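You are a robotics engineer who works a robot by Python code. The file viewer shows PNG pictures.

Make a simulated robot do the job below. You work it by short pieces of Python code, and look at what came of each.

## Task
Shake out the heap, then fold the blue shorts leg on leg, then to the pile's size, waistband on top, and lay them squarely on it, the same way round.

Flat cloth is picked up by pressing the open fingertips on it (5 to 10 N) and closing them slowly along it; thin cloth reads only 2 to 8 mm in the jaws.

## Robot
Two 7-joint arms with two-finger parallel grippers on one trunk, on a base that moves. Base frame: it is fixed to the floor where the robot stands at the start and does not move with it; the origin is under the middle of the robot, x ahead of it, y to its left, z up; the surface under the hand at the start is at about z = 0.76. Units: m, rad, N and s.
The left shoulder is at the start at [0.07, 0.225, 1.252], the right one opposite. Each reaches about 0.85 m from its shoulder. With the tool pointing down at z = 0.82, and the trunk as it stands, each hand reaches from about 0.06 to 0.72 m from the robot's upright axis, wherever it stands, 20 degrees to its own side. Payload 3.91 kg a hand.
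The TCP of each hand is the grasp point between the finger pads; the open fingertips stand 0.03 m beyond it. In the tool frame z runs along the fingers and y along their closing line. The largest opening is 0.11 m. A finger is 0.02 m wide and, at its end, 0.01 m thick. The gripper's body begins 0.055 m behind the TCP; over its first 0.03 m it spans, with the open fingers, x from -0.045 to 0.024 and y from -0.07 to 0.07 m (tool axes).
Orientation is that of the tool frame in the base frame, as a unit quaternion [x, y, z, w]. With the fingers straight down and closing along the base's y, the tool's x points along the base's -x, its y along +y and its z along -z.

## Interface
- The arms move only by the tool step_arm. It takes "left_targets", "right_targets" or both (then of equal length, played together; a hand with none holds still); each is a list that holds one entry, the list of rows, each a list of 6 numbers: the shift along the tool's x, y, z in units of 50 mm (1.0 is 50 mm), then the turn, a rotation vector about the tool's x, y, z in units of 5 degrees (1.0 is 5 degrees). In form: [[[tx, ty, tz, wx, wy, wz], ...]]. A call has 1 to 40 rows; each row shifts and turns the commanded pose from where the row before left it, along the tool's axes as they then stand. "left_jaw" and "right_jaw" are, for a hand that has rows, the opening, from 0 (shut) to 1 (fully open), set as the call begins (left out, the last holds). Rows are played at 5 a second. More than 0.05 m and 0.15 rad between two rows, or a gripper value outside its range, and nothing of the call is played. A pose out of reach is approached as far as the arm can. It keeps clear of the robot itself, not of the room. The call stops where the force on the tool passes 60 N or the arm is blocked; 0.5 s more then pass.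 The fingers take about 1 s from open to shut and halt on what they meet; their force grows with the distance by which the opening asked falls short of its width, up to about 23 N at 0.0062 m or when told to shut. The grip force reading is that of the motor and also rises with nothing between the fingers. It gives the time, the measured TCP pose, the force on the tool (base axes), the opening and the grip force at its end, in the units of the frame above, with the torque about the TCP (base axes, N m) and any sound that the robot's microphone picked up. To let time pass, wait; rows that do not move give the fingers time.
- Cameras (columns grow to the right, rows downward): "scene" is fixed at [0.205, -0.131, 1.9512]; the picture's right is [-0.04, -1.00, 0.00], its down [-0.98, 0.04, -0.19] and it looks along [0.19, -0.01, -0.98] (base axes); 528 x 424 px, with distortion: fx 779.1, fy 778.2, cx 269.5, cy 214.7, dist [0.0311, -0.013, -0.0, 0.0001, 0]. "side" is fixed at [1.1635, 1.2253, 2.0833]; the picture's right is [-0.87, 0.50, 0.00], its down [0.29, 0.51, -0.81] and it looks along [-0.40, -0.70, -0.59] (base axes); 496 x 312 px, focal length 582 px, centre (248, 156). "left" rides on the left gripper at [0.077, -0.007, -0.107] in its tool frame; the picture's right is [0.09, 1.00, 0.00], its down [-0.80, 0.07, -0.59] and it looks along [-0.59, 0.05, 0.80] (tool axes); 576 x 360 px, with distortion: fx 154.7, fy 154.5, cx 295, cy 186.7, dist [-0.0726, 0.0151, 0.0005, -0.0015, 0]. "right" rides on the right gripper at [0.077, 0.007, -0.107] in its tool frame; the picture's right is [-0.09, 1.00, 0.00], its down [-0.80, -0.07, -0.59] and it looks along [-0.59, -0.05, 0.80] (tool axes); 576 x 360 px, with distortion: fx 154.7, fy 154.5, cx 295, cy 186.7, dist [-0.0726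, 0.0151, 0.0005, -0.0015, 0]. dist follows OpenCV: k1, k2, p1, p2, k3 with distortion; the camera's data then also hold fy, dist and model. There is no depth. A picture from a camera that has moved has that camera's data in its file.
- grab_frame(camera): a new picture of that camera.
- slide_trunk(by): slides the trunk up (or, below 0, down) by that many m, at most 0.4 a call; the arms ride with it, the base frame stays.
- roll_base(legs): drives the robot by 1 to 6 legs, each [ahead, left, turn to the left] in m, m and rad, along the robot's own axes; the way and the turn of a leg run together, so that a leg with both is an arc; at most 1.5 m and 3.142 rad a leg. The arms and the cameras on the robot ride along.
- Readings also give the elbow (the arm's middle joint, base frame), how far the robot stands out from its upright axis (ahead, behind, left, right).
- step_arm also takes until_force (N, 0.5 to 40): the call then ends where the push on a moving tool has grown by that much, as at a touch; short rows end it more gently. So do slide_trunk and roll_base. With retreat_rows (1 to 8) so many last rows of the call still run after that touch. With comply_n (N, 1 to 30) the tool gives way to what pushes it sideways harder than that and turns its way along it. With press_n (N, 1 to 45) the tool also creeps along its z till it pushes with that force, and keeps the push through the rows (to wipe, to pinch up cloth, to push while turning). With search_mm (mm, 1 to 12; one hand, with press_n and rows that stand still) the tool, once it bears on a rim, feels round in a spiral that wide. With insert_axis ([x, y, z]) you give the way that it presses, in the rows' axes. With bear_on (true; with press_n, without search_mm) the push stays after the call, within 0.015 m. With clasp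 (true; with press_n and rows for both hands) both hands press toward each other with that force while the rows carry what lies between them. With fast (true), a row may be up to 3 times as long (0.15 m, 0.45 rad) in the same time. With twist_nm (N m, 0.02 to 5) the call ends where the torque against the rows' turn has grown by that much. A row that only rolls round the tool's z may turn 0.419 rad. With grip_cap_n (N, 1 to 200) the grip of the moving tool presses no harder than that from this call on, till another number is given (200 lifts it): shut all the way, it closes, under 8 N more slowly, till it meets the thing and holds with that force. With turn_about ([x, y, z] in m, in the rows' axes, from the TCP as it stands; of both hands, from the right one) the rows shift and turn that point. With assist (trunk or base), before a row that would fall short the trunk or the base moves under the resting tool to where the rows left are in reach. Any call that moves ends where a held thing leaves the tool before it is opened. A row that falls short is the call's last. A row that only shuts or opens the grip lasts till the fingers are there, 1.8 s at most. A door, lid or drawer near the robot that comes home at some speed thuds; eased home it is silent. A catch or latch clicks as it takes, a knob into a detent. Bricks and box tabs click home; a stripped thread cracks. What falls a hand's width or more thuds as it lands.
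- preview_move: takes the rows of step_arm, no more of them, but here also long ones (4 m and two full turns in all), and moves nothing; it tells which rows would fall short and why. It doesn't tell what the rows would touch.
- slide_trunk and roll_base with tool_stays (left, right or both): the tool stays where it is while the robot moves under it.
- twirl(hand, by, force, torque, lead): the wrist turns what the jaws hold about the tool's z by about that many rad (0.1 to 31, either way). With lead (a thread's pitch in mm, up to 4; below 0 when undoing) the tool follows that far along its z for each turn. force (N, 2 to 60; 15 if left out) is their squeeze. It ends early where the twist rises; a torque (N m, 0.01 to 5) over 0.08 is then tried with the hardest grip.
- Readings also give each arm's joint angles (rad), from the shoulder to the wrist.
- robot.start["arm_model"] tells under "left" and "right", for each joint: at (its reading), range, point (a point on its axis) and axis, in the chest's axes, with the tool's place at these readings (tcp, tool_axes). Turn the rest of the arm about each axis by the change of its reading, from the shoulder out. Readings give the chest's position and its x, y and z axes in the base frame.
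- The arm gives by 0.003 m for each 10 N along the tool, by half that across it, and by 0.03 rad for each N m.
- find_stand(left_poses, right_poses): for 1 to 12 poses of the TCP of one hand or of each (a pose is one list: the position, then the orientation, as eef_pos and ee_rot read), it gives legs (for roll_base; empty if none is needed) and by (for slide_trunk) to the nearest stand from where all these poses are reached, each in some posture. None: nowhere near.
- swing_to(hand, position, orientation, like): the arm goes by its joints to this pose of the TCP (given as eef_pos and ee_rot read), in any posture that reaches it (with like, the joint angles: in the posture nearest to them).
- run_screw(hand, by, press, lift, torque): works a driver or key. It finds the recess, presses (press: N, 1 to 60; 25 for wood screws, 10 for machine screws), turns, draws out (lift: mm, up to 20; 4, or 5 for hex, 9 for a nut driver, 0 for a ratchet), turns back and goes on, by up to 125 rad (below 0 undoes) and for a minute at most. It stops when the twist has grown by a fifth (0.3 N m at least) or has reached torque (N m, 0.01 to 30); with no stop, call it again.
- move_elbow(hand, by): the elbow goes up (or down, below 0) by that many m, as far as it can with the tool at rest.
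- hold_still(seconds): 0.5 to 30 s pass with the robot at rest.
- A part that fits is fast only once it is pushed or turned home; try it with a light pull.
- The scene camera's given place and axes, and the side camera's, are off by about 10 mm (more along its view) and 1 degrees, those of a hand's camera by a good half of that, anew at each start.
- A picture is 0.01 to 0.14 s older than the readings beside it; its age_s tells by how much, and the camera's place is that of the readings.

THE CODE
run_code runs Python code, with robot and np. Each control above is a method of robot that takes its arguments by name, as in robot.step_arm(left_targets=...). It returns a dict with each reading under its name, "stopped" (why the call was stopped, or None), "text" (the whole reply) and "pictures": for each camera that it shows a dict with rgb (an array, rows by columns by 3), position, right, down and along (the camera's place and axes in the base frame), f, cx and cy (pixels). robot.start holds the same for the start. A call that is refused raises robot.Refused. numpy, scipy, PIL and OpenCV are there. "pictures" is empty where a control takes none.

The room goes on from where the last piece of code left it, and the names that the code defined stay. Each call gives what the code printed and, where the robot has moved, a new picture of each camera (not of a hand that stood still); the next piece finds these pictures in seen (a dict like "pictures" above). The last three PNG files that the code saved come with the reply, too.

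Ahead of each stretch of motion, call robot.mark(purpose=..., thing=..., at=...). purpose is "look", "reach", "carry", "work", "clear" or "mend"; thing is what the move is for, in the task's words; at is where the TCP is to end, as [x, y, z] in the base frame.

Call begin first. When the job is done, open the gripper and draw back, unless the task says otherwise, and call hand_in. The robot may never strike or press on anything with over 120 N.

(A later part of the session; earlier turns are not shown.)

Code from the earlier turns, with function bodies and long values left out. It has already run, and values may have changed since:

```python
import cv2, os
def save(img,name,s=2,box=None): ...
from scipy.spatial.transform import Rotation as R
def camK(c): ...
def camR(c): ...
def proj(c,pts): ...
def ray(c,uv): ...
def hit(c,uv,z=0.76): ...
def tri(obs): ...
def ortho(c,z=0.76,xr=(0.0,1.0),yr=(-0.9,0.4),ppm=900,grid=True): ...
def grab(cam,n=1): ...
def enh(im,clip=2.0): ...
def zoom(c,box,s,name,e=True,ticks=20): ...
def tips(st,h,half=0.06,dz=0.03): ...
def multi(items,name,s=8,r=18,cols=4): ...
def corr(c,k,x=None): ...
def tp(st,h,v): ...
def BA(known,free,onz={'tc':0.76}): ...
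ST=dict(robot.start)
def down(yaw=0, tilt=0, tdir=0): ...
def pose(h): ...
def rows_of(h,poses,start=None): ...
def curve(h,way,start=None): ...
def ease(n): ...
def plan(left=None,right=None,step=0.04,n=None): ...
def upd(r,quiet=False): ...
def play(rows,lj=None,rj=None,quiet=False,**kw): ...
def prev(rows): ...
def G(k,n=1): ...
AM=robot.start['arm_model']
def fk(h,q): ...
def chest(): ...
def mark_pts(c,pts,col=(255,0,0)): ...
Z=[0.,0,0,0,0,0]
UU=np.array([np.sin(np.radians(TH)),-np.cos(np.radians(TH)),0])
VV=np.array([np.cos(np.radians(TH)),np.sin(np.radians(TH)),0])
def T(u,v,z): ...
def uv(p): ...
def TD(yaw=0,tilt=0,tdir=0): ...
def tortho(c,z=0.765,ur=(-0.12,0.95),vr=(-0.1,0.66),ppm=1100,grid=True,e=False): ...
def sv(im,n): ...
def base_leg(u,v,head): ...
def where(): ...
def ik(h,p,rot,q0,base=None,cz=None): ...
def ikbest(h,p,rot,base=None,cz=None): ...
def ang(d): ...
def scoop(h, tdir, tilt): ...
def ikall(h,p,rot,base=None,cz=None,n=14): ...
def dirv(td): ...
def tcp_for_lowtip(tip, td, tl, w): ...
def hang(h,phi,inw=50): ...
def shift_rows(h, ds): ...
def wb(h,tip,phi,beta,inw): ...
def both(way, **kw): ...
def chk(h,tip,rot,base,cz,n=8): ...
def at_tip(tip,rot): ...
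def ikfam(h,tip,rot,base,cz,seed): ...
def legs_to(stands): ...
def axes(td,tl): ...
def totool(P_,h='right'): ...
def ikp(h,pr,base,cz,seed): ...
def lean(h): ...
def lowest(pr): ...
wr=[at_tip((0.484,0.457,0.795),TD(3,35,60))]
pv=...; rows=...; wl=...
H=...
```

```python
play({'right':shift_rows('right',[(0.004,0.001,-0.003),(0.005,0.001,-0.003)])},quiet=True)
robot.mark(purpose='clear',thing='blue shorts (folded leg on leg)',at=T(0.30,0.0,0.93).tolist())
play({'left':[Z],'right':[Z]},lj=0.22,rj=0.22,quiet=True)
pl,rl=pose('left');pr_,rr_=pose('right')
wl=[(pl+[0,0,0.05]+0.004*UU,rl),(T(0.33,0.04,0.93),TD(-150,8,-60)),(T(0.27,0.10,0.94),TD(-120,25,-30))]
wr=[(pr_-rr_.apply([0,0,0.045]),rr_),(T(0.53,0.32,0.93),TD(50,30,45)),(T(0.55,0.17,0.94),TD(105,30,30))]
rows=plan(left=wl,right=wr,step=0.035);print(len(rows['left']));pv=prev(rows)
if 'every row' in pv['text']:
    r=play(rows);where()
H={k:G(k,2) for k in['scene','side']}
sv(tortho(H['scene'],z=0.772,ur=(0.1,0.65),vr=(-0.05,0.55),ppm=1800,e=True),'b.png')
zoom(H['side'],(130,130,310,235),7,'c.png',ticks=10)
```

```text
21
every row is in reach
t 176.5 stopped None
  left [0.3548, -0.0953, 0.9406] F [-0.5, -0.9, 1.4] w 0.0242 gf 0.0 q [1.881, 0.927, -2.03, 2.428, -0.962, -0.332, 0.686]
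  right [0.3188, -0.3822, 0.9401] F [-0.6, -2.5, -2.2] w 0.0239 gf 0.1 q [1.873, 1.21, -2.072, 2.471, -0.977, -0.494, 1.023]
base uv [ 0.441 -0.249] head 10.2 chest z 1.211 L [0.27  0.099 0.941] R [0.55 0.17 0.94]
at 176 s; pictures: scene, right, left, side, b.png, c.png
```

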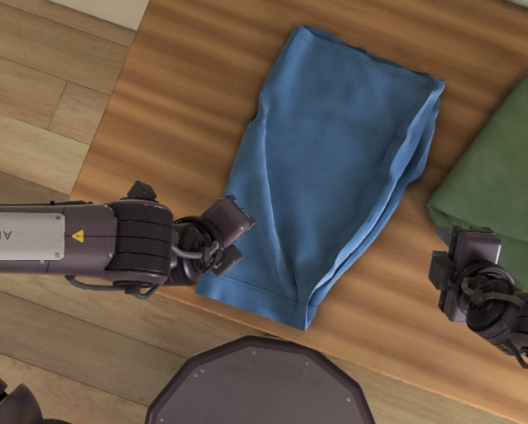

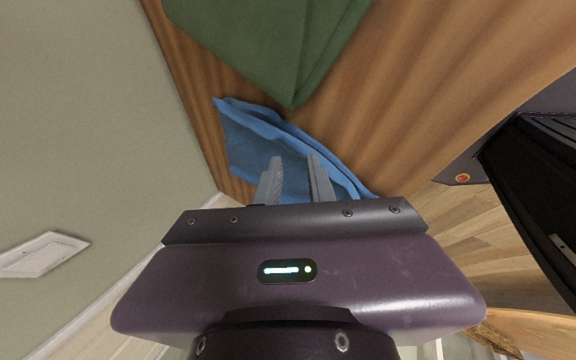

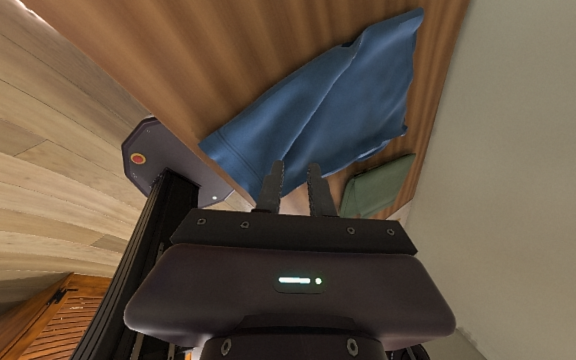

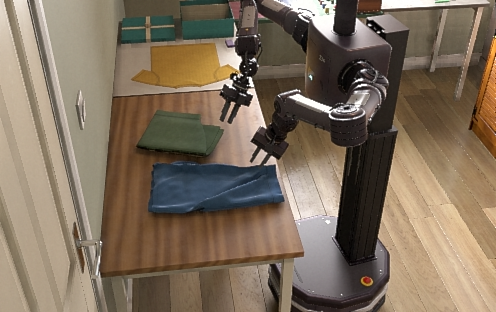

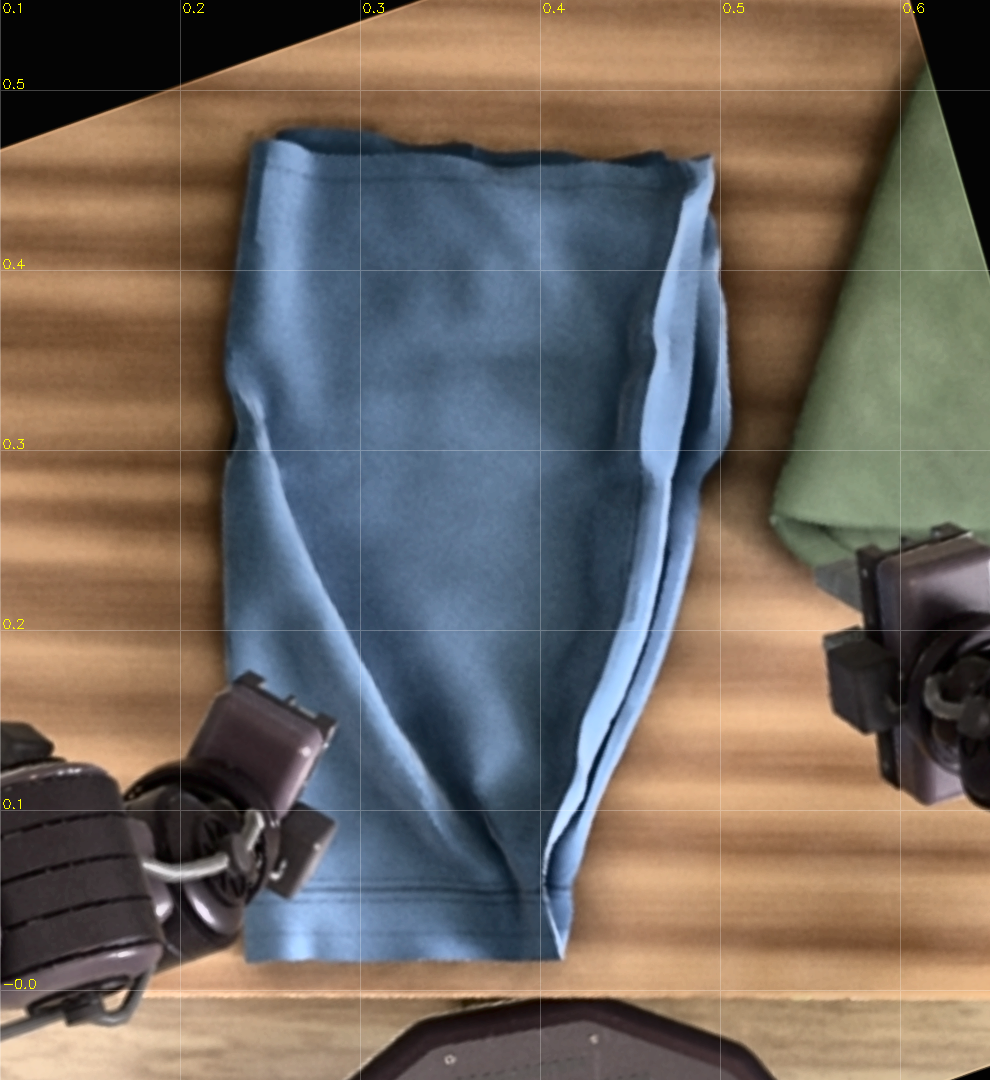

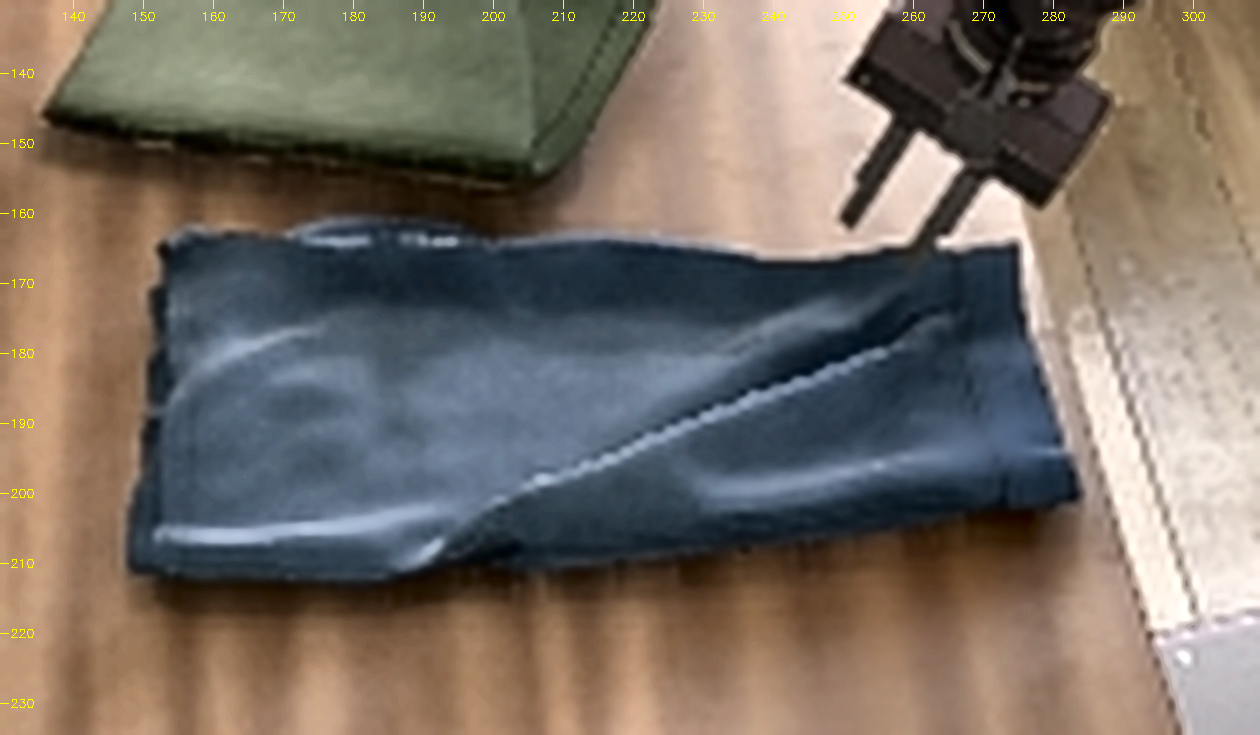

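```python
rs=TD(82,12,82)
way=[at_tip((0.44,0.24,0.86),TD(88,18,60)),at_tip((0.418,0.278,0.80),rs),at_tip((0.428,0.278,0.779),rs)]
rows=plan(right=way,step=0.035)
way2=[at_tip((0.46,0.273,0.777),rs),at_tip((0.485,0.27,0.775),rs),at_tip((0.495,0.268,0.785),rs),at_tip((0.50,0.262,0.83),rs)]
pv=prev(plan(right=way+way2))
if 'every row' in pv['text']:
    robot.mark(purpose='work',thing='blue shorts (smooth the side edge down)',at=way2[1][0].tolist())
    play(rows,rj=0.95,quiet=True)
    r=play(plan(right=way2,step=0.012));where()
    H={k:G(k,2) for k in['scene','side','right']}
    sv(tortho(H['scene'],z=0.772,ur=(0.1,0.65),vr=(-0.05,0.55),ppm=1800,e=True),'b.png')
    zoom(H['side'],(130,130,310,235),7,'c.png',ticks=10)
    zoom(H['right'],(60,20,540,230),2.7,'a.png')
```

```text
every row is in reach
t 181.7 stopped None
  left [0.3551, -0.0948, 0.9408] F [-0.8, 0.0, 1.4] w 0.0242 gf 0.0 q [1.881, 0.927, -2.03, 2.429, -0.963, -0.335, 0.686]
  right [0.4197, -0.3742, 0.8584] F [-1.1, -2.0, -2.1] w 0.104 gf 0.0 q [1.672, 0.738, -2.018, 1.749, -0.984, 0.054, 1.325]
base uv [ 0.441 -0.249] head 10.2 chest z 1.2115 L [0.269 0.1   0.941] R [0.506 0.261 0.858]
at 182 s; pictures: scene, right, side, b.png, c.png, a.png
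```

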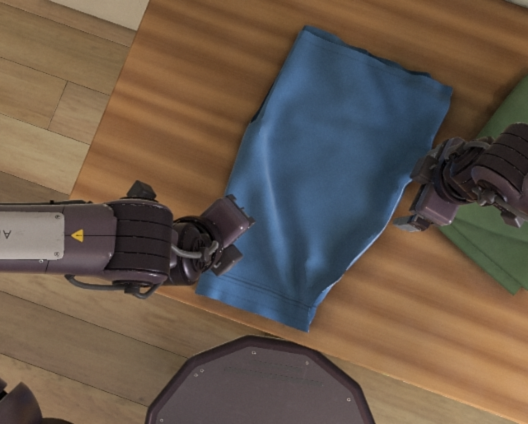

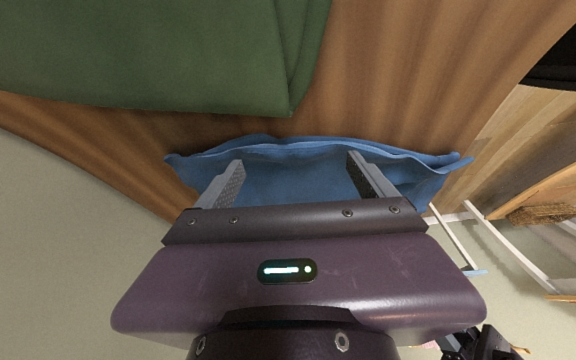

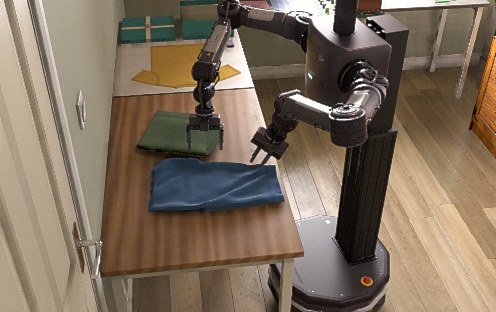

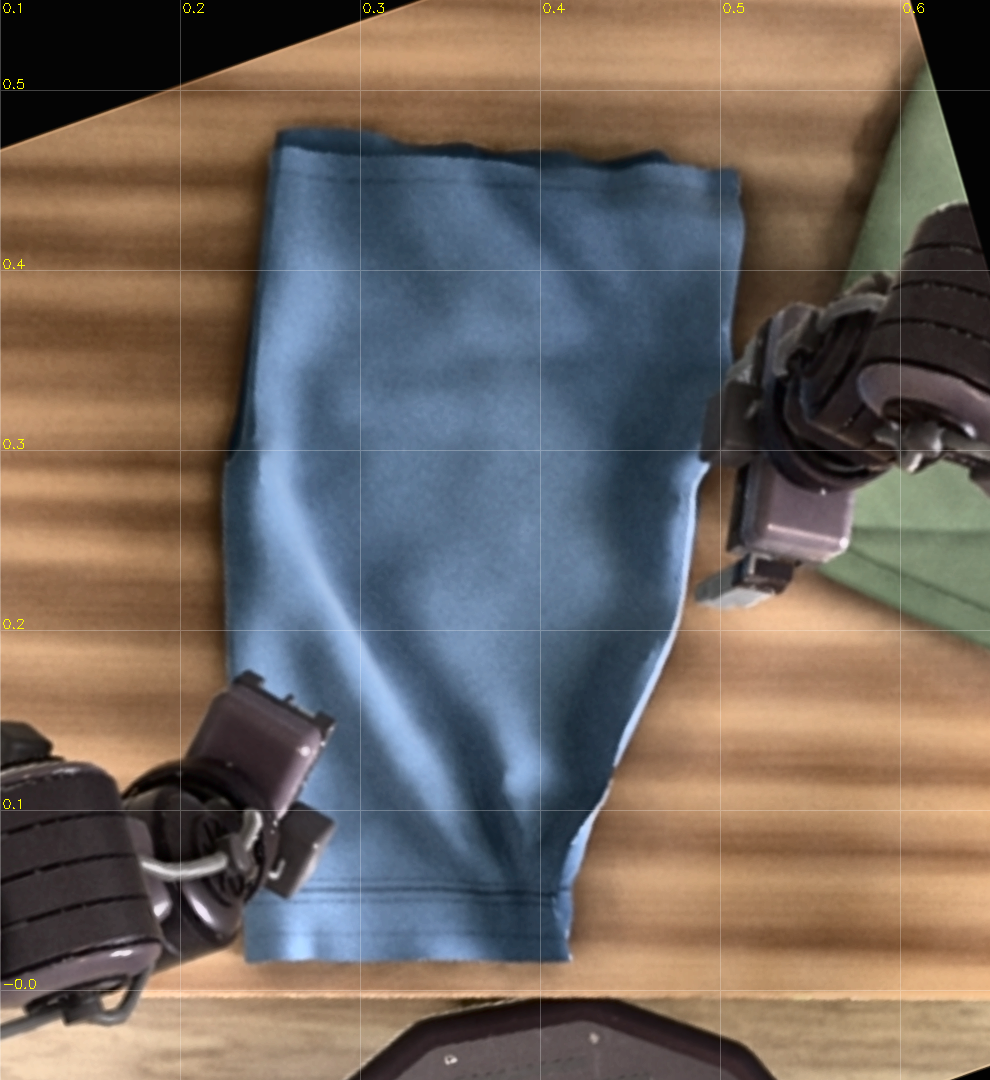

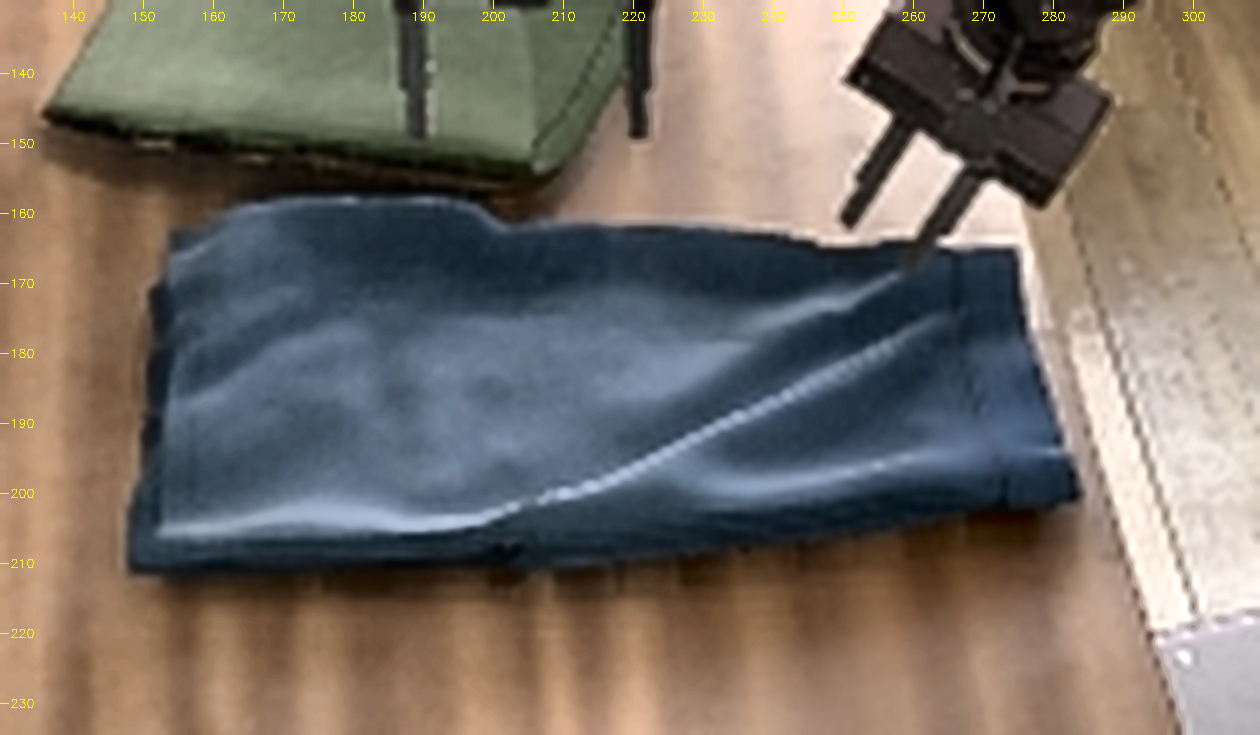

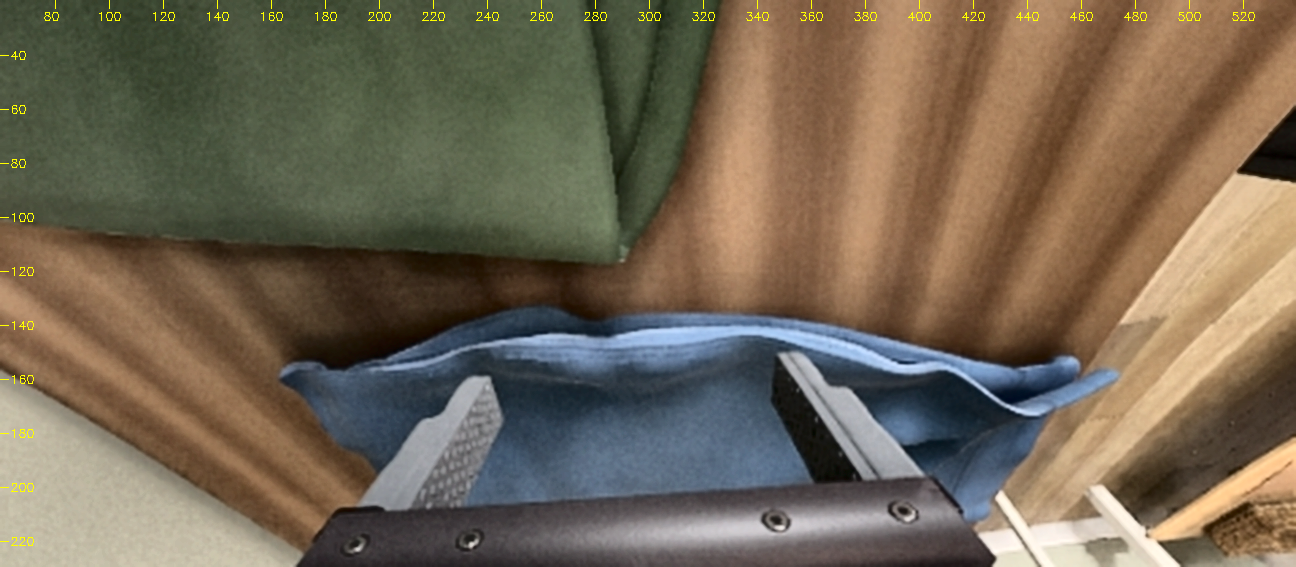

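```python
where()
```

```text
base uv [ 0.441 -0.249] head 10.2 chest z 1.2115 L [0.269 0.1   0.941] R [0.506 0.261 0.858]
at 182 s; pictures: none, as the robot has not moved
```

```python
S=G('scene',6);D=G('side',6)
sv(tortho(S,0.77,(0.1,1.0),(-0.1,0.64),1100,e=True),'a.png')
sv(tortho(D,0.77,(0.1,1.0),(-0.1,0.64),1100,e=True),'b.png')
sv(cv2.resize(D['rgb'],None,fx=2.2,fy=2.2,interpolation=cv2.INTER_CUBIC),'c.png')
```

```text
at 182 s; pictures: a.png, b.png, c.png
```

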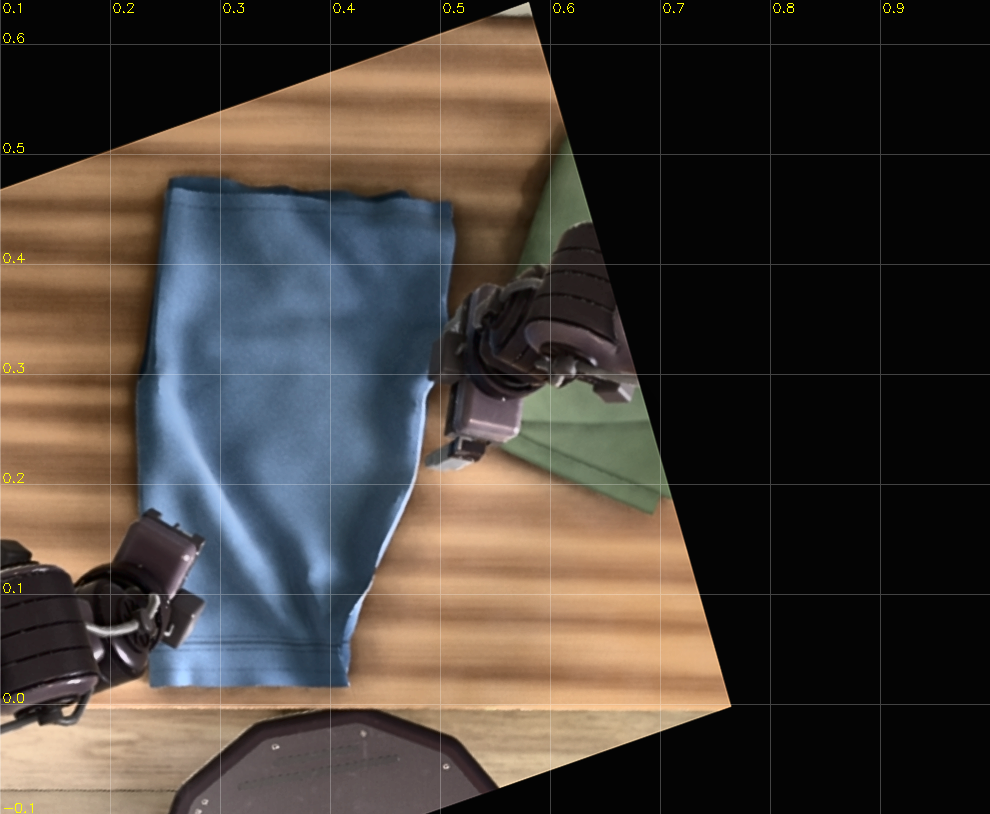

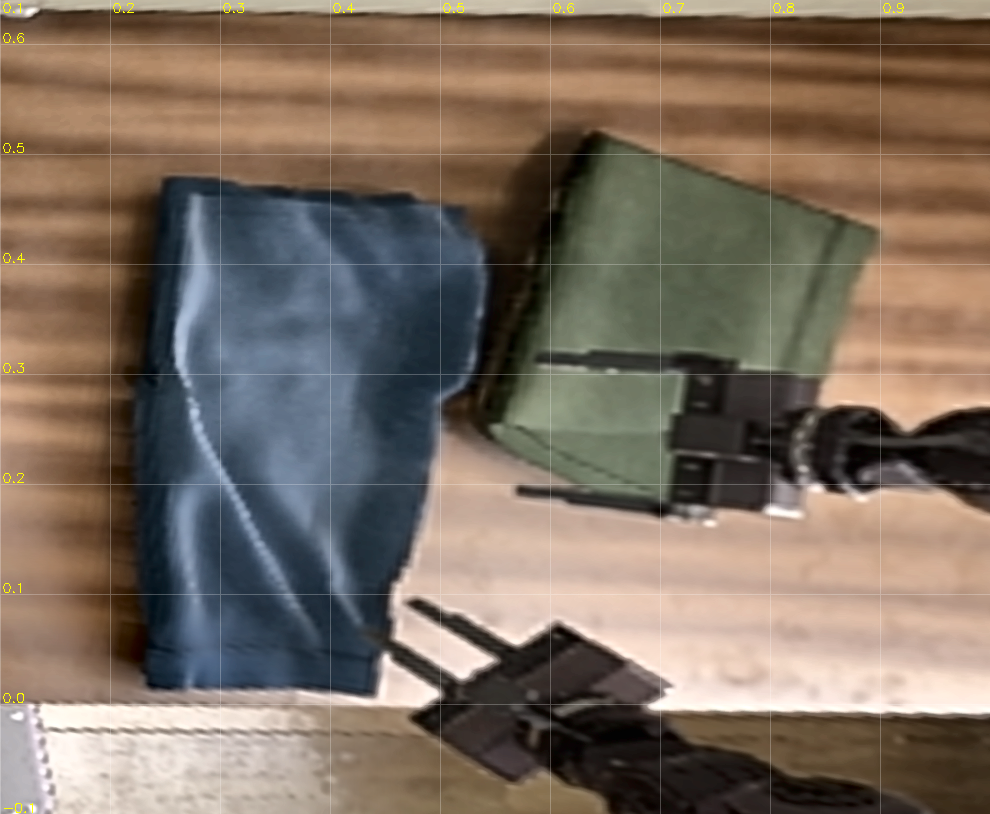

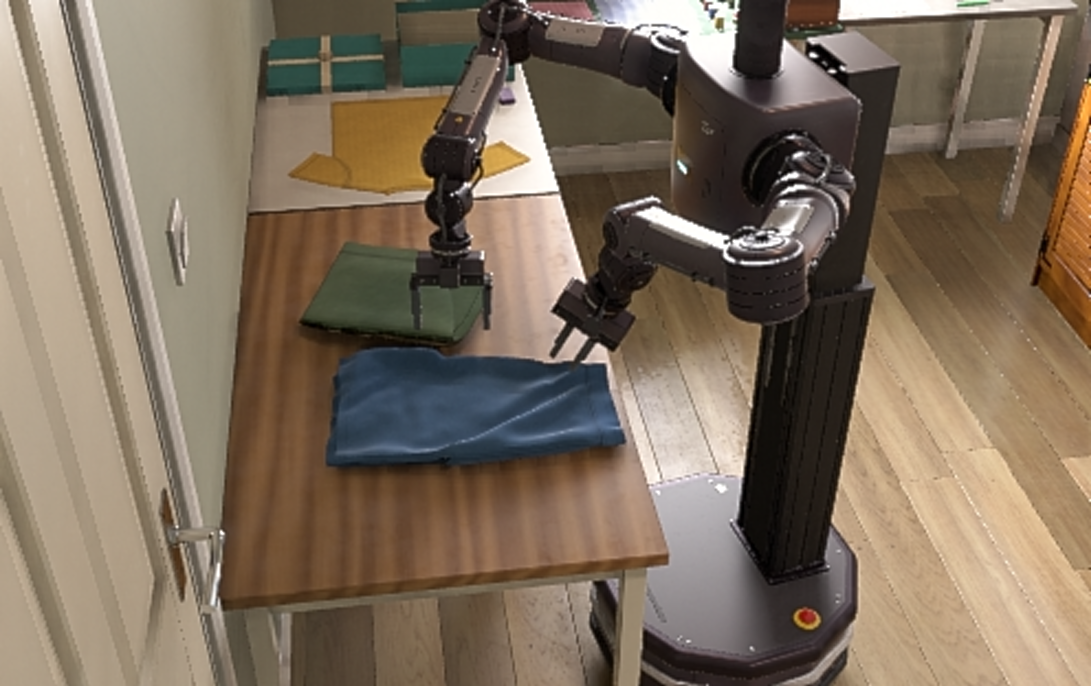

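```python
sv(tortho(S,0.76,(0.18,0.52),(-0.06,0.14),2800,e=True),'a.png')
def WR(h,tilt,splay=20,td=0):
    sg=-1 if h=='left' else 1
    return TD(sg*90+td,tilt,td)*R.from_euler('y',-splay,degrees=True)
def upn(rot):
    y=rot.apply([0,1,0]);return y if y[2]>0 else -y
def uptip(tip,rot,w):   # TCP so that the inner edge of the upper fingertip is at tip
    return T(*tip)-rot.apply([0,0,0.03])-w/2*upn(rot),rot
UH={'left':0.270,'right':0.385}
for cz in(1.2115,1.27,1.33):
  print('cz',cz)
  for h in('left','right'):
    q=ST[h+'_joint angles'];u=UH[h]
    B0=(0.328,-0.45,0);B1=(0.328,-0.28,0)
    for nm,pr,B in[('press',uptip((u,0.062,0.768),WR(h,42),0.108),B0),('drag',uptip((u,0.004,0.768),WR(h,42),0.108),B0),('close',at_tip((u,-0.012,0.768),WR(h,42)),B0),
                 ('mid',at_tip((u,-0.09,0.88),WR(h,32)),B0),('top',at_tip((u,-0.15,0.99),WR(h,18)),B0),('a1',at_tip((u,0.12,0.91),WR(h,-8)),B1),('end',at_tip((u,0.205,0.79),WR(h,-35)),B1)]:
        q,s=ikp(h,pr,B,cz,q);print(' ',h,nm,s)
print(AM['left']['range'])
```

```text
cz 1.2115
  left press e0.000 [1.24, 0.68, -2.26, 1.86, 0.19, -0.73, 0.37] el [-0.07, -0.15, 1.12]
  left drag e0.000 [1.2, 0.69, -2.38, 1.98, 0.41, -0.83, 0.22] el [-0.08, -0.16, 1.11]
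  left close e0.000 [1.29, 0.75, -2.29, 2.05, 0.22, -0.82, 0.32] el [-0.09, -0.16, 1.14]
  left mid e0.000 [1.42, 0.92, -1.9, 2.47, -0.76, -0.86, 1.06] el [-0.13, -0.18, 1.18]
  left top e0.074 [1.58, 0.75, -1.34, 2.47, -1.43, -0.06, 1.68] el [-0.08, -0.14, 1.18]
  left a1 e0.000 [1.41, 0.74, -1.46, 1.94, -1.34, 0.14, 1.23] el [-0.09, 0.03, 1.18]
  left end e0.000 [1.39, -0.05, -2.29, 0.51, -1.37, 1.15, 0.61] el [0.13, 0.08, 1.15]
  right press e0.000 [1.35, 0.6, -2.41, 1.86, 0.22, -0.74, 0.5] el [0.71, -0.13, 1.14]
  right drag e0.000 [1.32, 0.59, -2.52, 1.98, 0.44, -0.85, 0.36] el [0.71, -0.13, 1.14]
  right close e0.000 [1.42, 0.67, -2.44, 2.05, 0.25, -0.83, 0.44] el [0.73, -0.14, 1.16]
  right mid e0.001 [1.34, 0.95, -1.82, 2.47, -0.78, -0.86, 1.01] el [0.78, -0.19, 1.16]
  right top e0.046 [1.39, 0.7, -1.15, 2.47, -1.43, -0.11, 1.67] el [0.74, -0.15, 1.22]
  right a1 e0.000 [1.29, 0.72, -1.33, 1.92, -1.43, 0.09, 1.2] el [0.74, 0.02, 1.15]
  right end e0.000 [1.39, -0.05, -2.3, 0.51, -1.37, 1.15, 0.6] el [0.52, 0.08, 1.15]
cz 1.27
  left press e0.000 [1.11, 0.58, -2.29, 1.66, 0.3, -0.66, 0.35] el [-0.05, -0.15, 1.14]
  left drag e0.000 [1.07, 0.59, -2.38, 1.78, 0.5, -0.76, 0.23] el [-0.05, -0.16, 1.14]
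  left close e0.000 [1.17, 0.65, -2.33, 1.86, 0.36, -0.76, 0.27] el [-0.07, -0.16, 1.16]
  left mid e0.000 [1.34, 0.91, -2.13, 2.35, -0.29, -0.9, 0.65] el [-0.13, -0.19, 1.22]
  left top e0.034 [1.26, 0.76, -1.35, 2.47, -1.43, -0.4, 1.55] el [-0.09, -0.16, 1.2]
  left a1 e0.000 [1.18, 0.71, -1.37, 1.85, -1.34, -0.02, 1.11] el [-0.08, 0.02, 1.18]
  left end e0.000 [1.25, -0.13, -2.53, 0.35, -1.06, 1.32, 0.81] el [0.15, 0.07, 1.16]
  right press e0.000 [1.23, 0.49, -2.45, 1.66, 0.33, -0.69, 0.5] el [0.68, -0.13, 1.17]
  right drag e0.000 [1.18, 0.5, -2.53, 1.77, 0.51, -0.79, 0.36] el [0.69, -0.14, 1.15]
  right close e0.000 [1.28, 0.57, -2.47, 1.86, 0.39, -0.78, 0.4] el [0.7, -0.13, 1.18]
  right mid e0.000 [1.5, 0.84, -2.29, 2.36, -0.24, -0.89, 0.74] el [0.76, -0.17, 1.24]
  right top e0.034 [1.24, 0.78, -1.34, 2.47, -1.43, -0.4, 1.53] el [0.75, -0.16, 1.2]
  right a1 e0.000 [1.17, 0.71, -1.36, 1.85, -1.35, -0.02, 1.1] el [0.73, 0.01, 1.18]
  right end e0.000 [1.25, -0.13, -2.52, 0.36, -1.06, 1.32, 0.8] el [0.5, 0.07, 1.16]
cz 1.33
  left press e0.000 [0.97, 0.47, -2.29, 1.42, 0.37, -0.58, 0.36] el [-0.02, -0.16, 1.17]
  left drag e0.000 [0.94, 0.49, -2.37, 1.54, 0.53, -0.68, 0.26] el [-0.03, -0.17, 1.16]
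  left close e0.000 [1.03, 0.55, -2.34, 1.64, 0.44, -0.69, 0.28] el [-0.04, -0.16, 1.18]
  left mid e0.000 [1.23, 0.83, -2.25, 2.19, 0.04, -0.87, 0.42] el [-0.11, -0.18, 1.25]
  left top e0.007 [0.7, 0.82, -1.09, 2.47, -1.43, -0.75, 1.25] el [-0.11, -0.23, 1.17]
  left a1 e0.000 [0.85, 0.63, -1.11, 1.71, -1.43, -0.24, 0.91] el [-0.06, -0.01, 1.17]
  left end e0.014 [1.17, -0.09, -2.53, 0.39, -0.74, 1.23, 1.05] el [0.14, 0.06, 1.2]
  right press e0.000 [1.08, 0.39, -2.47, 1.42, 0.39, -0.62, 0.53] el [0.65, -0.14, 1.18]
  right drag e0.000 [1.03, 0.41, -2.53, 1.53, 0.55, -0.73, 0.41] el [0.66, -0.15, 1.17]
  right close e0.000 [1.13, 0.47, -2.49, 1.64, 0.46, -0.72, 0.42] el [0.68, -0.14, 1.2]
  right mid e0.000 [1.38, 0.74, -2.41, 2.19, 0.08, -0.87, 0.55] el [0.74, -0.15, 1.27]
  right top e0.008 [0.67, 0.83, -1.06, 2.47, -1.43, -0.75, 1.23] el [0.76, -0.24, 1.17]
  right a1 e0.000 [0.84, 0.63, -1.11, 1.71, -1.43, -0.24, 0.91] el [0.71, -0.01, 1.17]
  right end e0.014 [1.17, -0.08, -2.53, 0.39, -0.74, 1.23, 1.05] el [0.51, 0.06, 1.2]
[[-1.15192, 2.96706], [-0.40143, 2.56563], [-2.56563, 2.56563], [0.03491, 2.51327], [-1.46608, 1.46608], [-2.00713, 2.00713], [-3.00197, 3.00197]]
at 182 s; pictures: a.png
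```

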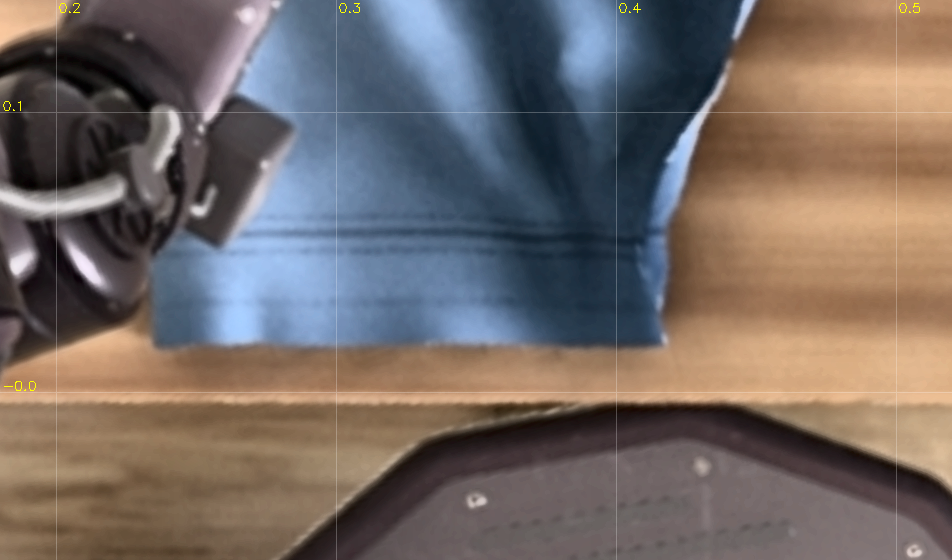

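```python
print('cabinet foot',uv(hit(D,[(468,127)],0.0)[0]) if np.ndim(hit(D,[(468,127)],0.0))>1 else uv(hit(D,[(468,127)],0.0)))
for cz in(1.2115,1.25):
  print('cz',cz)
  for h in('left',):
    q=ST[h+'_joint angles'];u=UH[h]
    B0=(0.328,-0.52,0);B1=(0.328,-0.33,0)
    for nm,pr,B in[('press',uptip((u,0.062,0.768),WR(h,42),0.108),B0),('drag',uptip((u,0.004,0.768),WR(h,42),0.108),B0),('close',at_tip((u,-0.012,0.768),WR(h,42)),B0),
                 ('mid',at_tip((u,-0.09,0.88),WR(h,32)),B0),('top',at_tip((u,-0.145,0.98),WR(h,20)),B0),('a1',at_tip((u,0.13,0.90),WR(h,-3)),B1),('end',at_tip((u,0.205,0.79),WR(h,-25)),B1)]:
        q,s=ikp(h,pr,B,cz,q);print(' ',h,nm,s)
```

```text
cabinet foot [ 1.64283936 -1.52460368  0.        ]
cz 1.2115
  left press e0.000 [1.25, 0.62, -2.15, 1.67, 0.03, -0.58, 0.47] el [-0.06, -0.21, 1.12]
  left drag e0.000 [1.23, 0.68, -2.23, 1.83, 0.16, -0.7, 0.38] el [-0.07, -0.22, 1.12]
  left close e0.000 [1.31, 0.72, -2.16, 1.87, 0.0, -0.68, 0.46] el [-0.08, -0.22, 1.14]
  left mid e0.000 [1.52, 0.88, -1.92, 2.29, -0.71, -0.67, 0.99] el [-0.12, -0.24, 1.2]
  left top e0.000 [1.79, 0.87, -1.66, 2.46, -1.16, -0.18, 1.52] el [-0.12, -0.25, 1.26]
  left a1 e0.000 [1.63, 0.67, -1.77, 1.79, -1.11, 0.21, 1.16] el [-0.07, -0.01, 1.22]
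  left end e0.000 [1.43, -0.01, -2.24, 0.54, -1.19, 1.01, 0.71] el [0.12, 0.04, 1.16]
cz 1.25
  left press e0.000 [1.17, 0.56, -2.17, 1.55, 0.11, -0.54, 0.44] el [-0.04, -0.21, 1.14]
  left drag e0.000 [1.15, 0.61, -2.24, 1.71, 0.23, -0.66, 0.36] el [-0.06, -0.22, 1.14]
  left close e0.000 [1.23, 0.66, -2.18, 1.76, 0.1, -0.65, 0.41] el [-0.07, -0.22, 1.16]
  left mid e0.000 [1.43, 0.87, -1.99, 2.22, -0.53, -0.71, 0.84] el [-0.12, -0.24, 1.21]
  left top e0.000 [1.69, 0.87, -1.73, 2.43, -1.1, -0.32, 1.43] el [-0.12, -0.24, 1.27]
  left a1 e0.000 [1.56, 0.65, -1.79, 1.75, -1.06, 0.15, 1.12] el [-0.07, -0.01, 1.24]
  left end e0.000 [1.33, -0.09, -2.38, 0.4, -1.06, 1.12, 0.77] el [0.14, 0.03, 1.17]
at 182 s; pictures: none, as the robot has not moved
```

```python
pre={h:uptip((UH[h],0.062,0.790),WR(h,42),0.108) for h in UH}
robot.mark(purpose='reach',thing='waistband of the blue shorts',at=pre['left'][0].tolist())
upd(robot.roll_base(legs=legs_to([(0.328,-0.52,0)])));where()
via={h:uptip((UH[h]+(-0.012 if h=='left' else 0.025),0.045,0.83),WR(h,38),0.108) for h in UH}
rows=plan(left=[via['left'],pre['left']],right=[via['right'],pre['right']],step=0.035)
pv=prev(rows)
if 'every row' in pv['text']:
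    play(rows,lj=0.98,rj=0.98)
where()
for h in UH:
    p,rt=pose(h);n=upn(rt);w=ST[h+'_grip_width']
    print(h,'upper',uv(p+rt.apply([0,0,0.03])+n*w/2).round(4),'lower',uv(p+rt.apply([0,0,0.03])-n*w/2).round(4))
```

```text
t 184.3 stopped None
  left [0.1431, 0.0449, 0.9407] F [-0.7, -0.7, 1.2] w 0.0242 gf 0.0 q [1.881, 0.927, -2.03, 2.428, -0.962, -0.335, 0.684]
  right [0.159, -0.2416, 0.8581] F [-1.8, -2.5, -0.8] w 0.104 gf 0.0 q [1.672, 0.74, -2.018, 1.747, -0.984, 0.054, 1.323]
base uv [ 0.326 -0.519] head 0.5 chest z 1.2115 L [ 0.216 -0.149  0.941] R [ 0.477 -0.03   0.858]
every row is in reach
t 187.7 stopped None
  left [0.2685, -0.0521, 0.7745] F [0.4, 0.2, 2.5] w 0.1081 gf 0.0 q [1.302, 0.642, -2.133, 1.73, -0.03, -0.595, 0.496]
  right [0.2187, -0.1775, 0.7753] F [-2.4, -2.5, -1.7] w 0.1079 gf 0.1 q [1.325, 0.668, -2.168, 1.751, -0.007, -0.6, 0.501]
base uv [ 0.326 -0.519] head 0.5 chest z 1.2119 L [0.261 0.003 0.774] R [0.396 0.002 0.775]
left upper [0.2709 0.0624 0.7896] lower [ 0.2711 -0.0181  0.7174]
right upper [0.3853 0.0614 0.7906] lower [ 0.3853 -0.0187  0.7182]
at 188 s; pictures: scene, right, left, side
```

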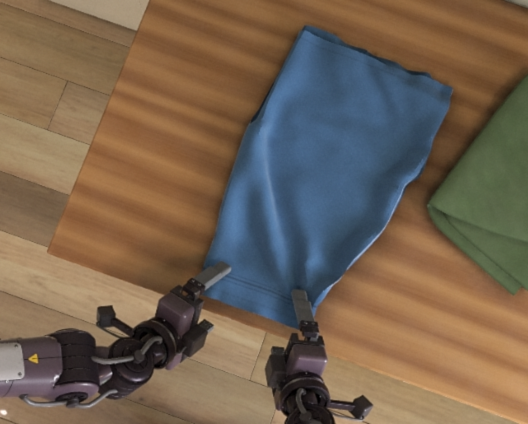

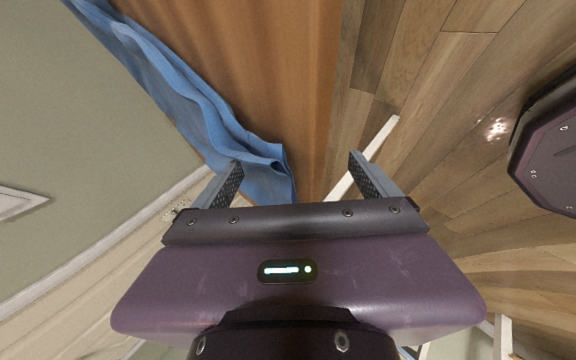

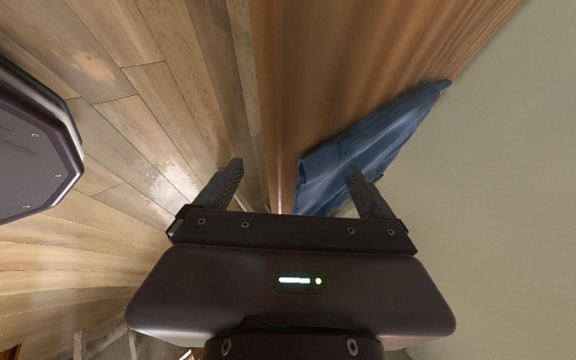

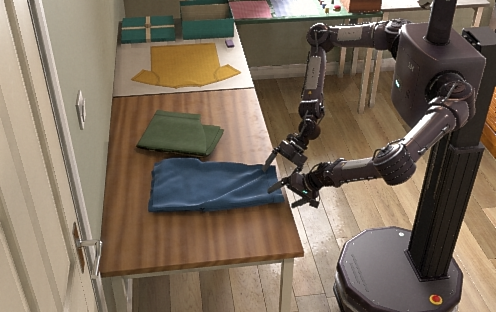

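```python
Rr=G('right',5);Ll=G('left',5);S=G('scene',5)
zoom(Rr,(60,0,400,230),3.2,'a.png');zoom(Ll,(220,50,480,240),4,'b.png')
sv(tortho(S,0.77,(0.15,0.62),(-0.06,0.52),1600,e=True),'c.png')
```

```text
at 188 s; pictures: a.png, b.png, c.png
```

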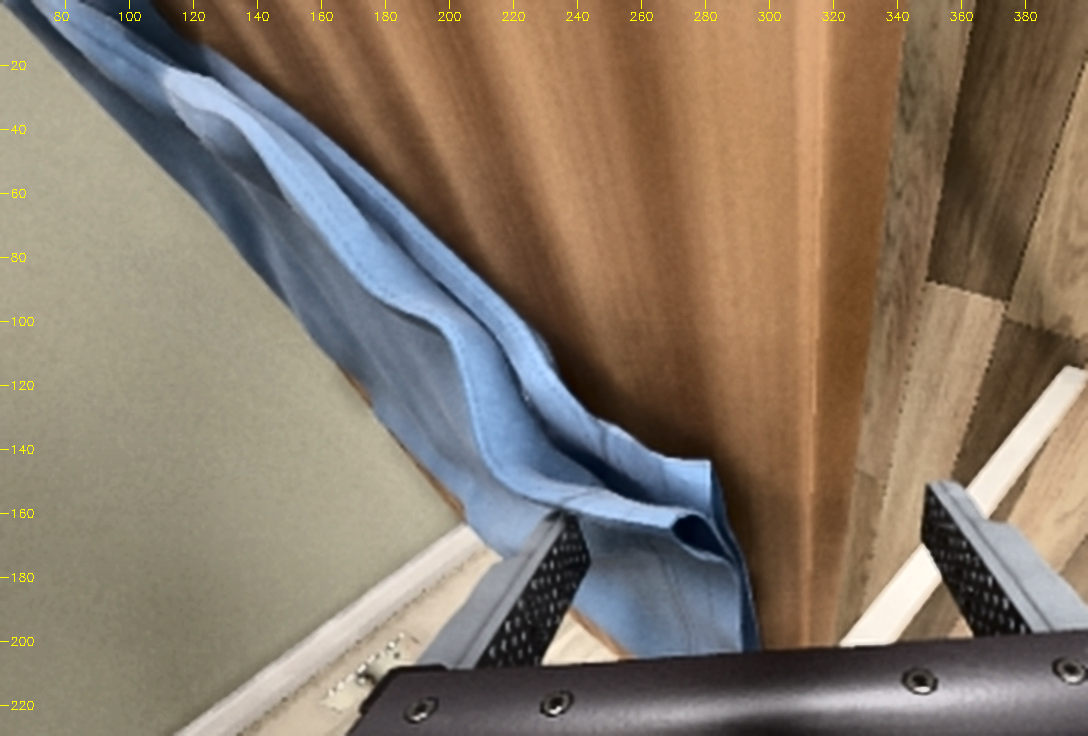

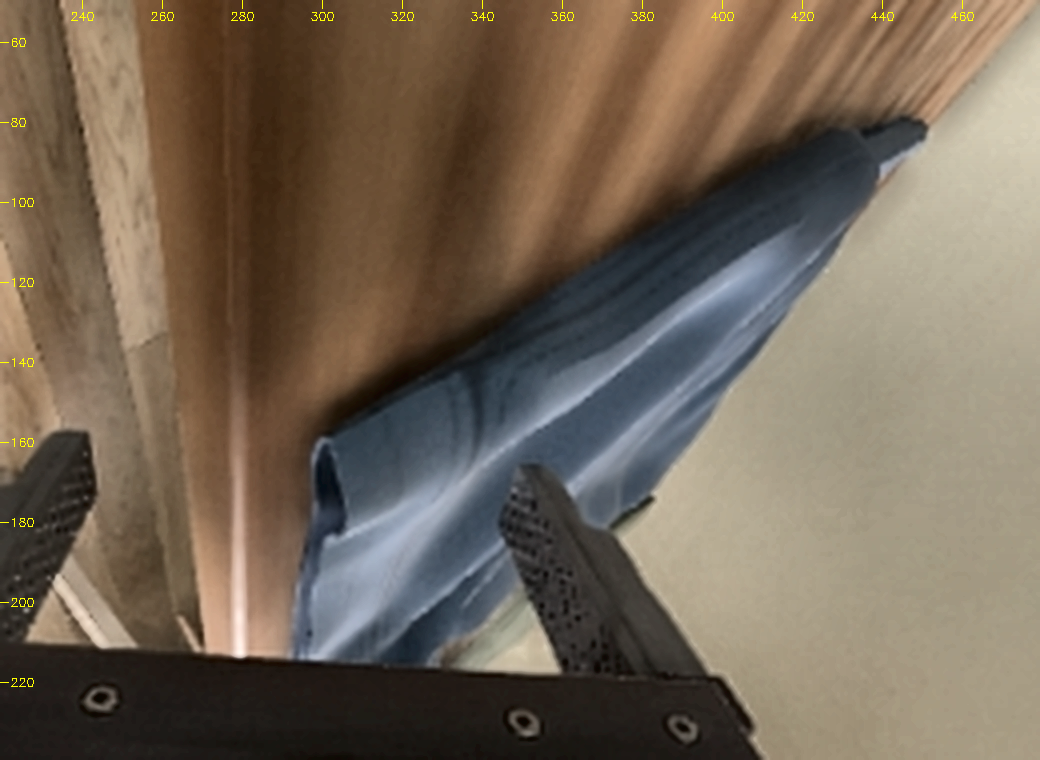

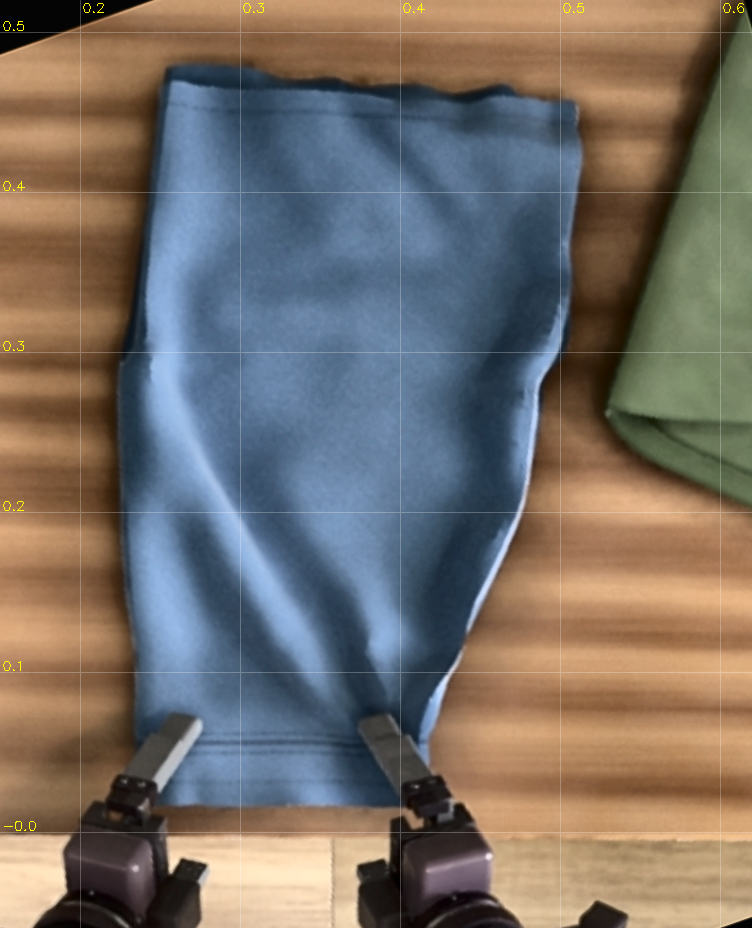

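```python
F0={h:np.array(ST[h+'_ft_force']) for h in UH}
robot.mark(purpose='reach',thing='waistband of the blue shorts',at=(pose('left')[0]+[0,0,-0.023]).tolist())
rows={'left':shift_rows('left',[(0,0,-0.008),(0,0,-0.007),(0,0,-0.005),(0,0,-0.003)]),'right':shift_rows('right',[(0,0,-0.008),(0,0,-0.007),(0,0,-0.005),(0,0,-0.004)])}
play(rows,until_force=7)
def tips():
    for h in ('left','right'):
        p,rt=pose(h);n=upn(rt);w=ST[h+'_grip_width']
        print(h,'upper',uv(p+rt.apply([0,0,0.03])+n*w/2).round(4),'lower',uv(p+rt.apply([0,0,0.03])-n*w/2).round(4),'F uvz',np.round([np.dot(ST[h+'_ft_force'],UU),np.dot(ST[h+'_ft_force'],VV),ST[h+'_ft_force'][2]],1))
tips()
```

```text
t 189.2 stopped None
  left [0.2686, -0.052, 0.7526] F [0.4, 0.6, 4.1] w 0.1084 gf 0.3 q [1.265, 0.604, -2.164, 1.663, 0.031, -0.579, 0.482]
  right [0.2188, -0.1777, 0.7516] F [-1.7, -1.9, 0.2] w 0.1082 gf 0.8 q [1.271, 0.632, -2.182, 1.679, 0.052, -0.581, 0.475]
left upper [0.2707 0.0625 0.7681] lower [ 0.271  -0.0179  0.6954] F uvz [-0.7  0.2  4.1]
right upper [0.3855 0.0616 0.7671] lower [ 0.3854 -0.0185  0.6944] F uvz [ 2.4 -0.9  0.2]
at 189 s; pictures: scene, right, left, side
```

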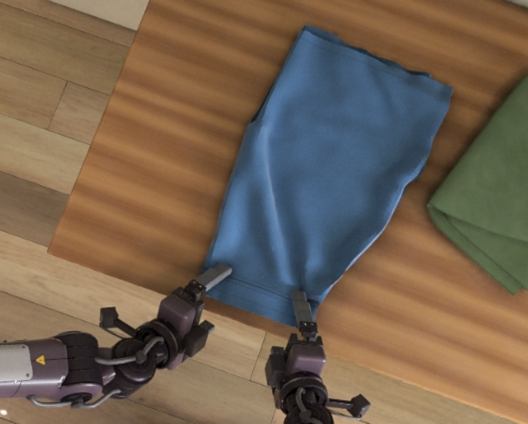

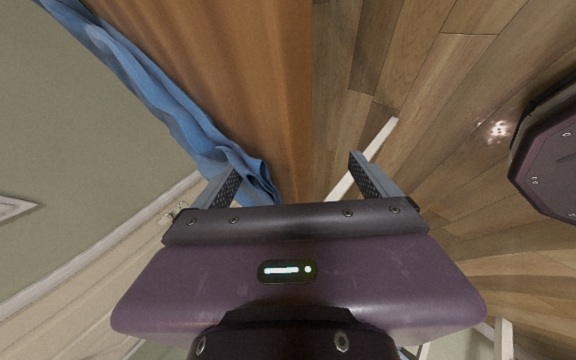

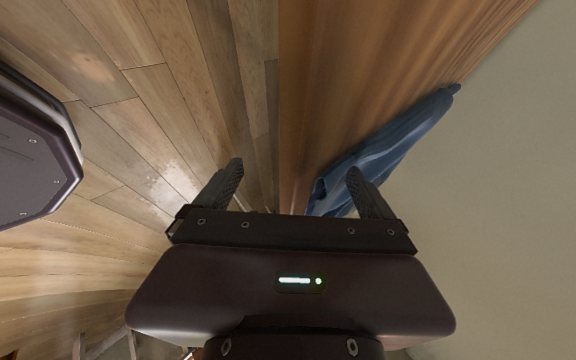

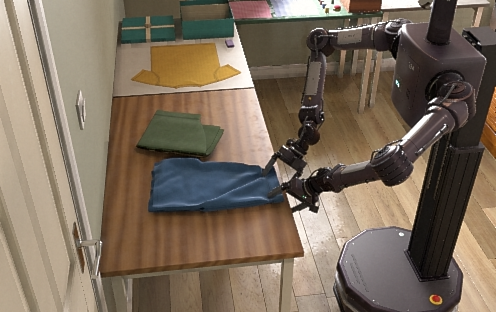

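```python
robot.mark(purpose='work',thing='waistband of the blue shorts',at=(pose('left')[0]-0.056*VV).tolist())
rows={'left':shift_rows('left',[(0,-0.002,-0.0015),(0,-0.007,0),(0,-0.008,0),(0,-0.007,0)]),'right':shift_rows('right',[(0,-0.002,-0.001),(0,-0.007,0),(0,-0.008,0),(0,-0.007,0)])}
play(rows);tips()
Rr=G('right',5);Ll=G('left',5);S=G('scene',5)
zoom(Rr,(140,80,380,230),4.5,'a.png');zoom(Ll,(220,90,440,240),4.5,'b.png')
sv(tortho(S,0.77,(0.15,0.62),(-0.06,0.52),1600,e=True),'c.png')
```

```text
t 190.4 stopped None
  left [0.2474, -0.0442, 0.7516] F [-0.4, -0.4, 5.8] w 0.1088 gf 1.7 q [1.251, 0.627, -2.189, 1.726, 0.087, -0.632, 0.442]
  right [0.1966, -0.1686, 0.7509] F [-1.5, -2.7, -0.5] w 0.1086 gf 1.8 q [1.22, 0.675, -2.157, 1.745, 0.096, -0.632, 0.398]
left upper [0.271  0.04   0.7676] lower [ 0.2715 -0.0402  0.6941] F uvz [ 0.5 -0.2  5.8]
right upper [0.3849 0.0377 0.7666] lower [ 0.3851 -0.0426  0.6935] F uvz [ 3.1 -0.4 -0.5]
at 190 s; pictures: scene, right, left, side, a.png, b.png, c.png
```

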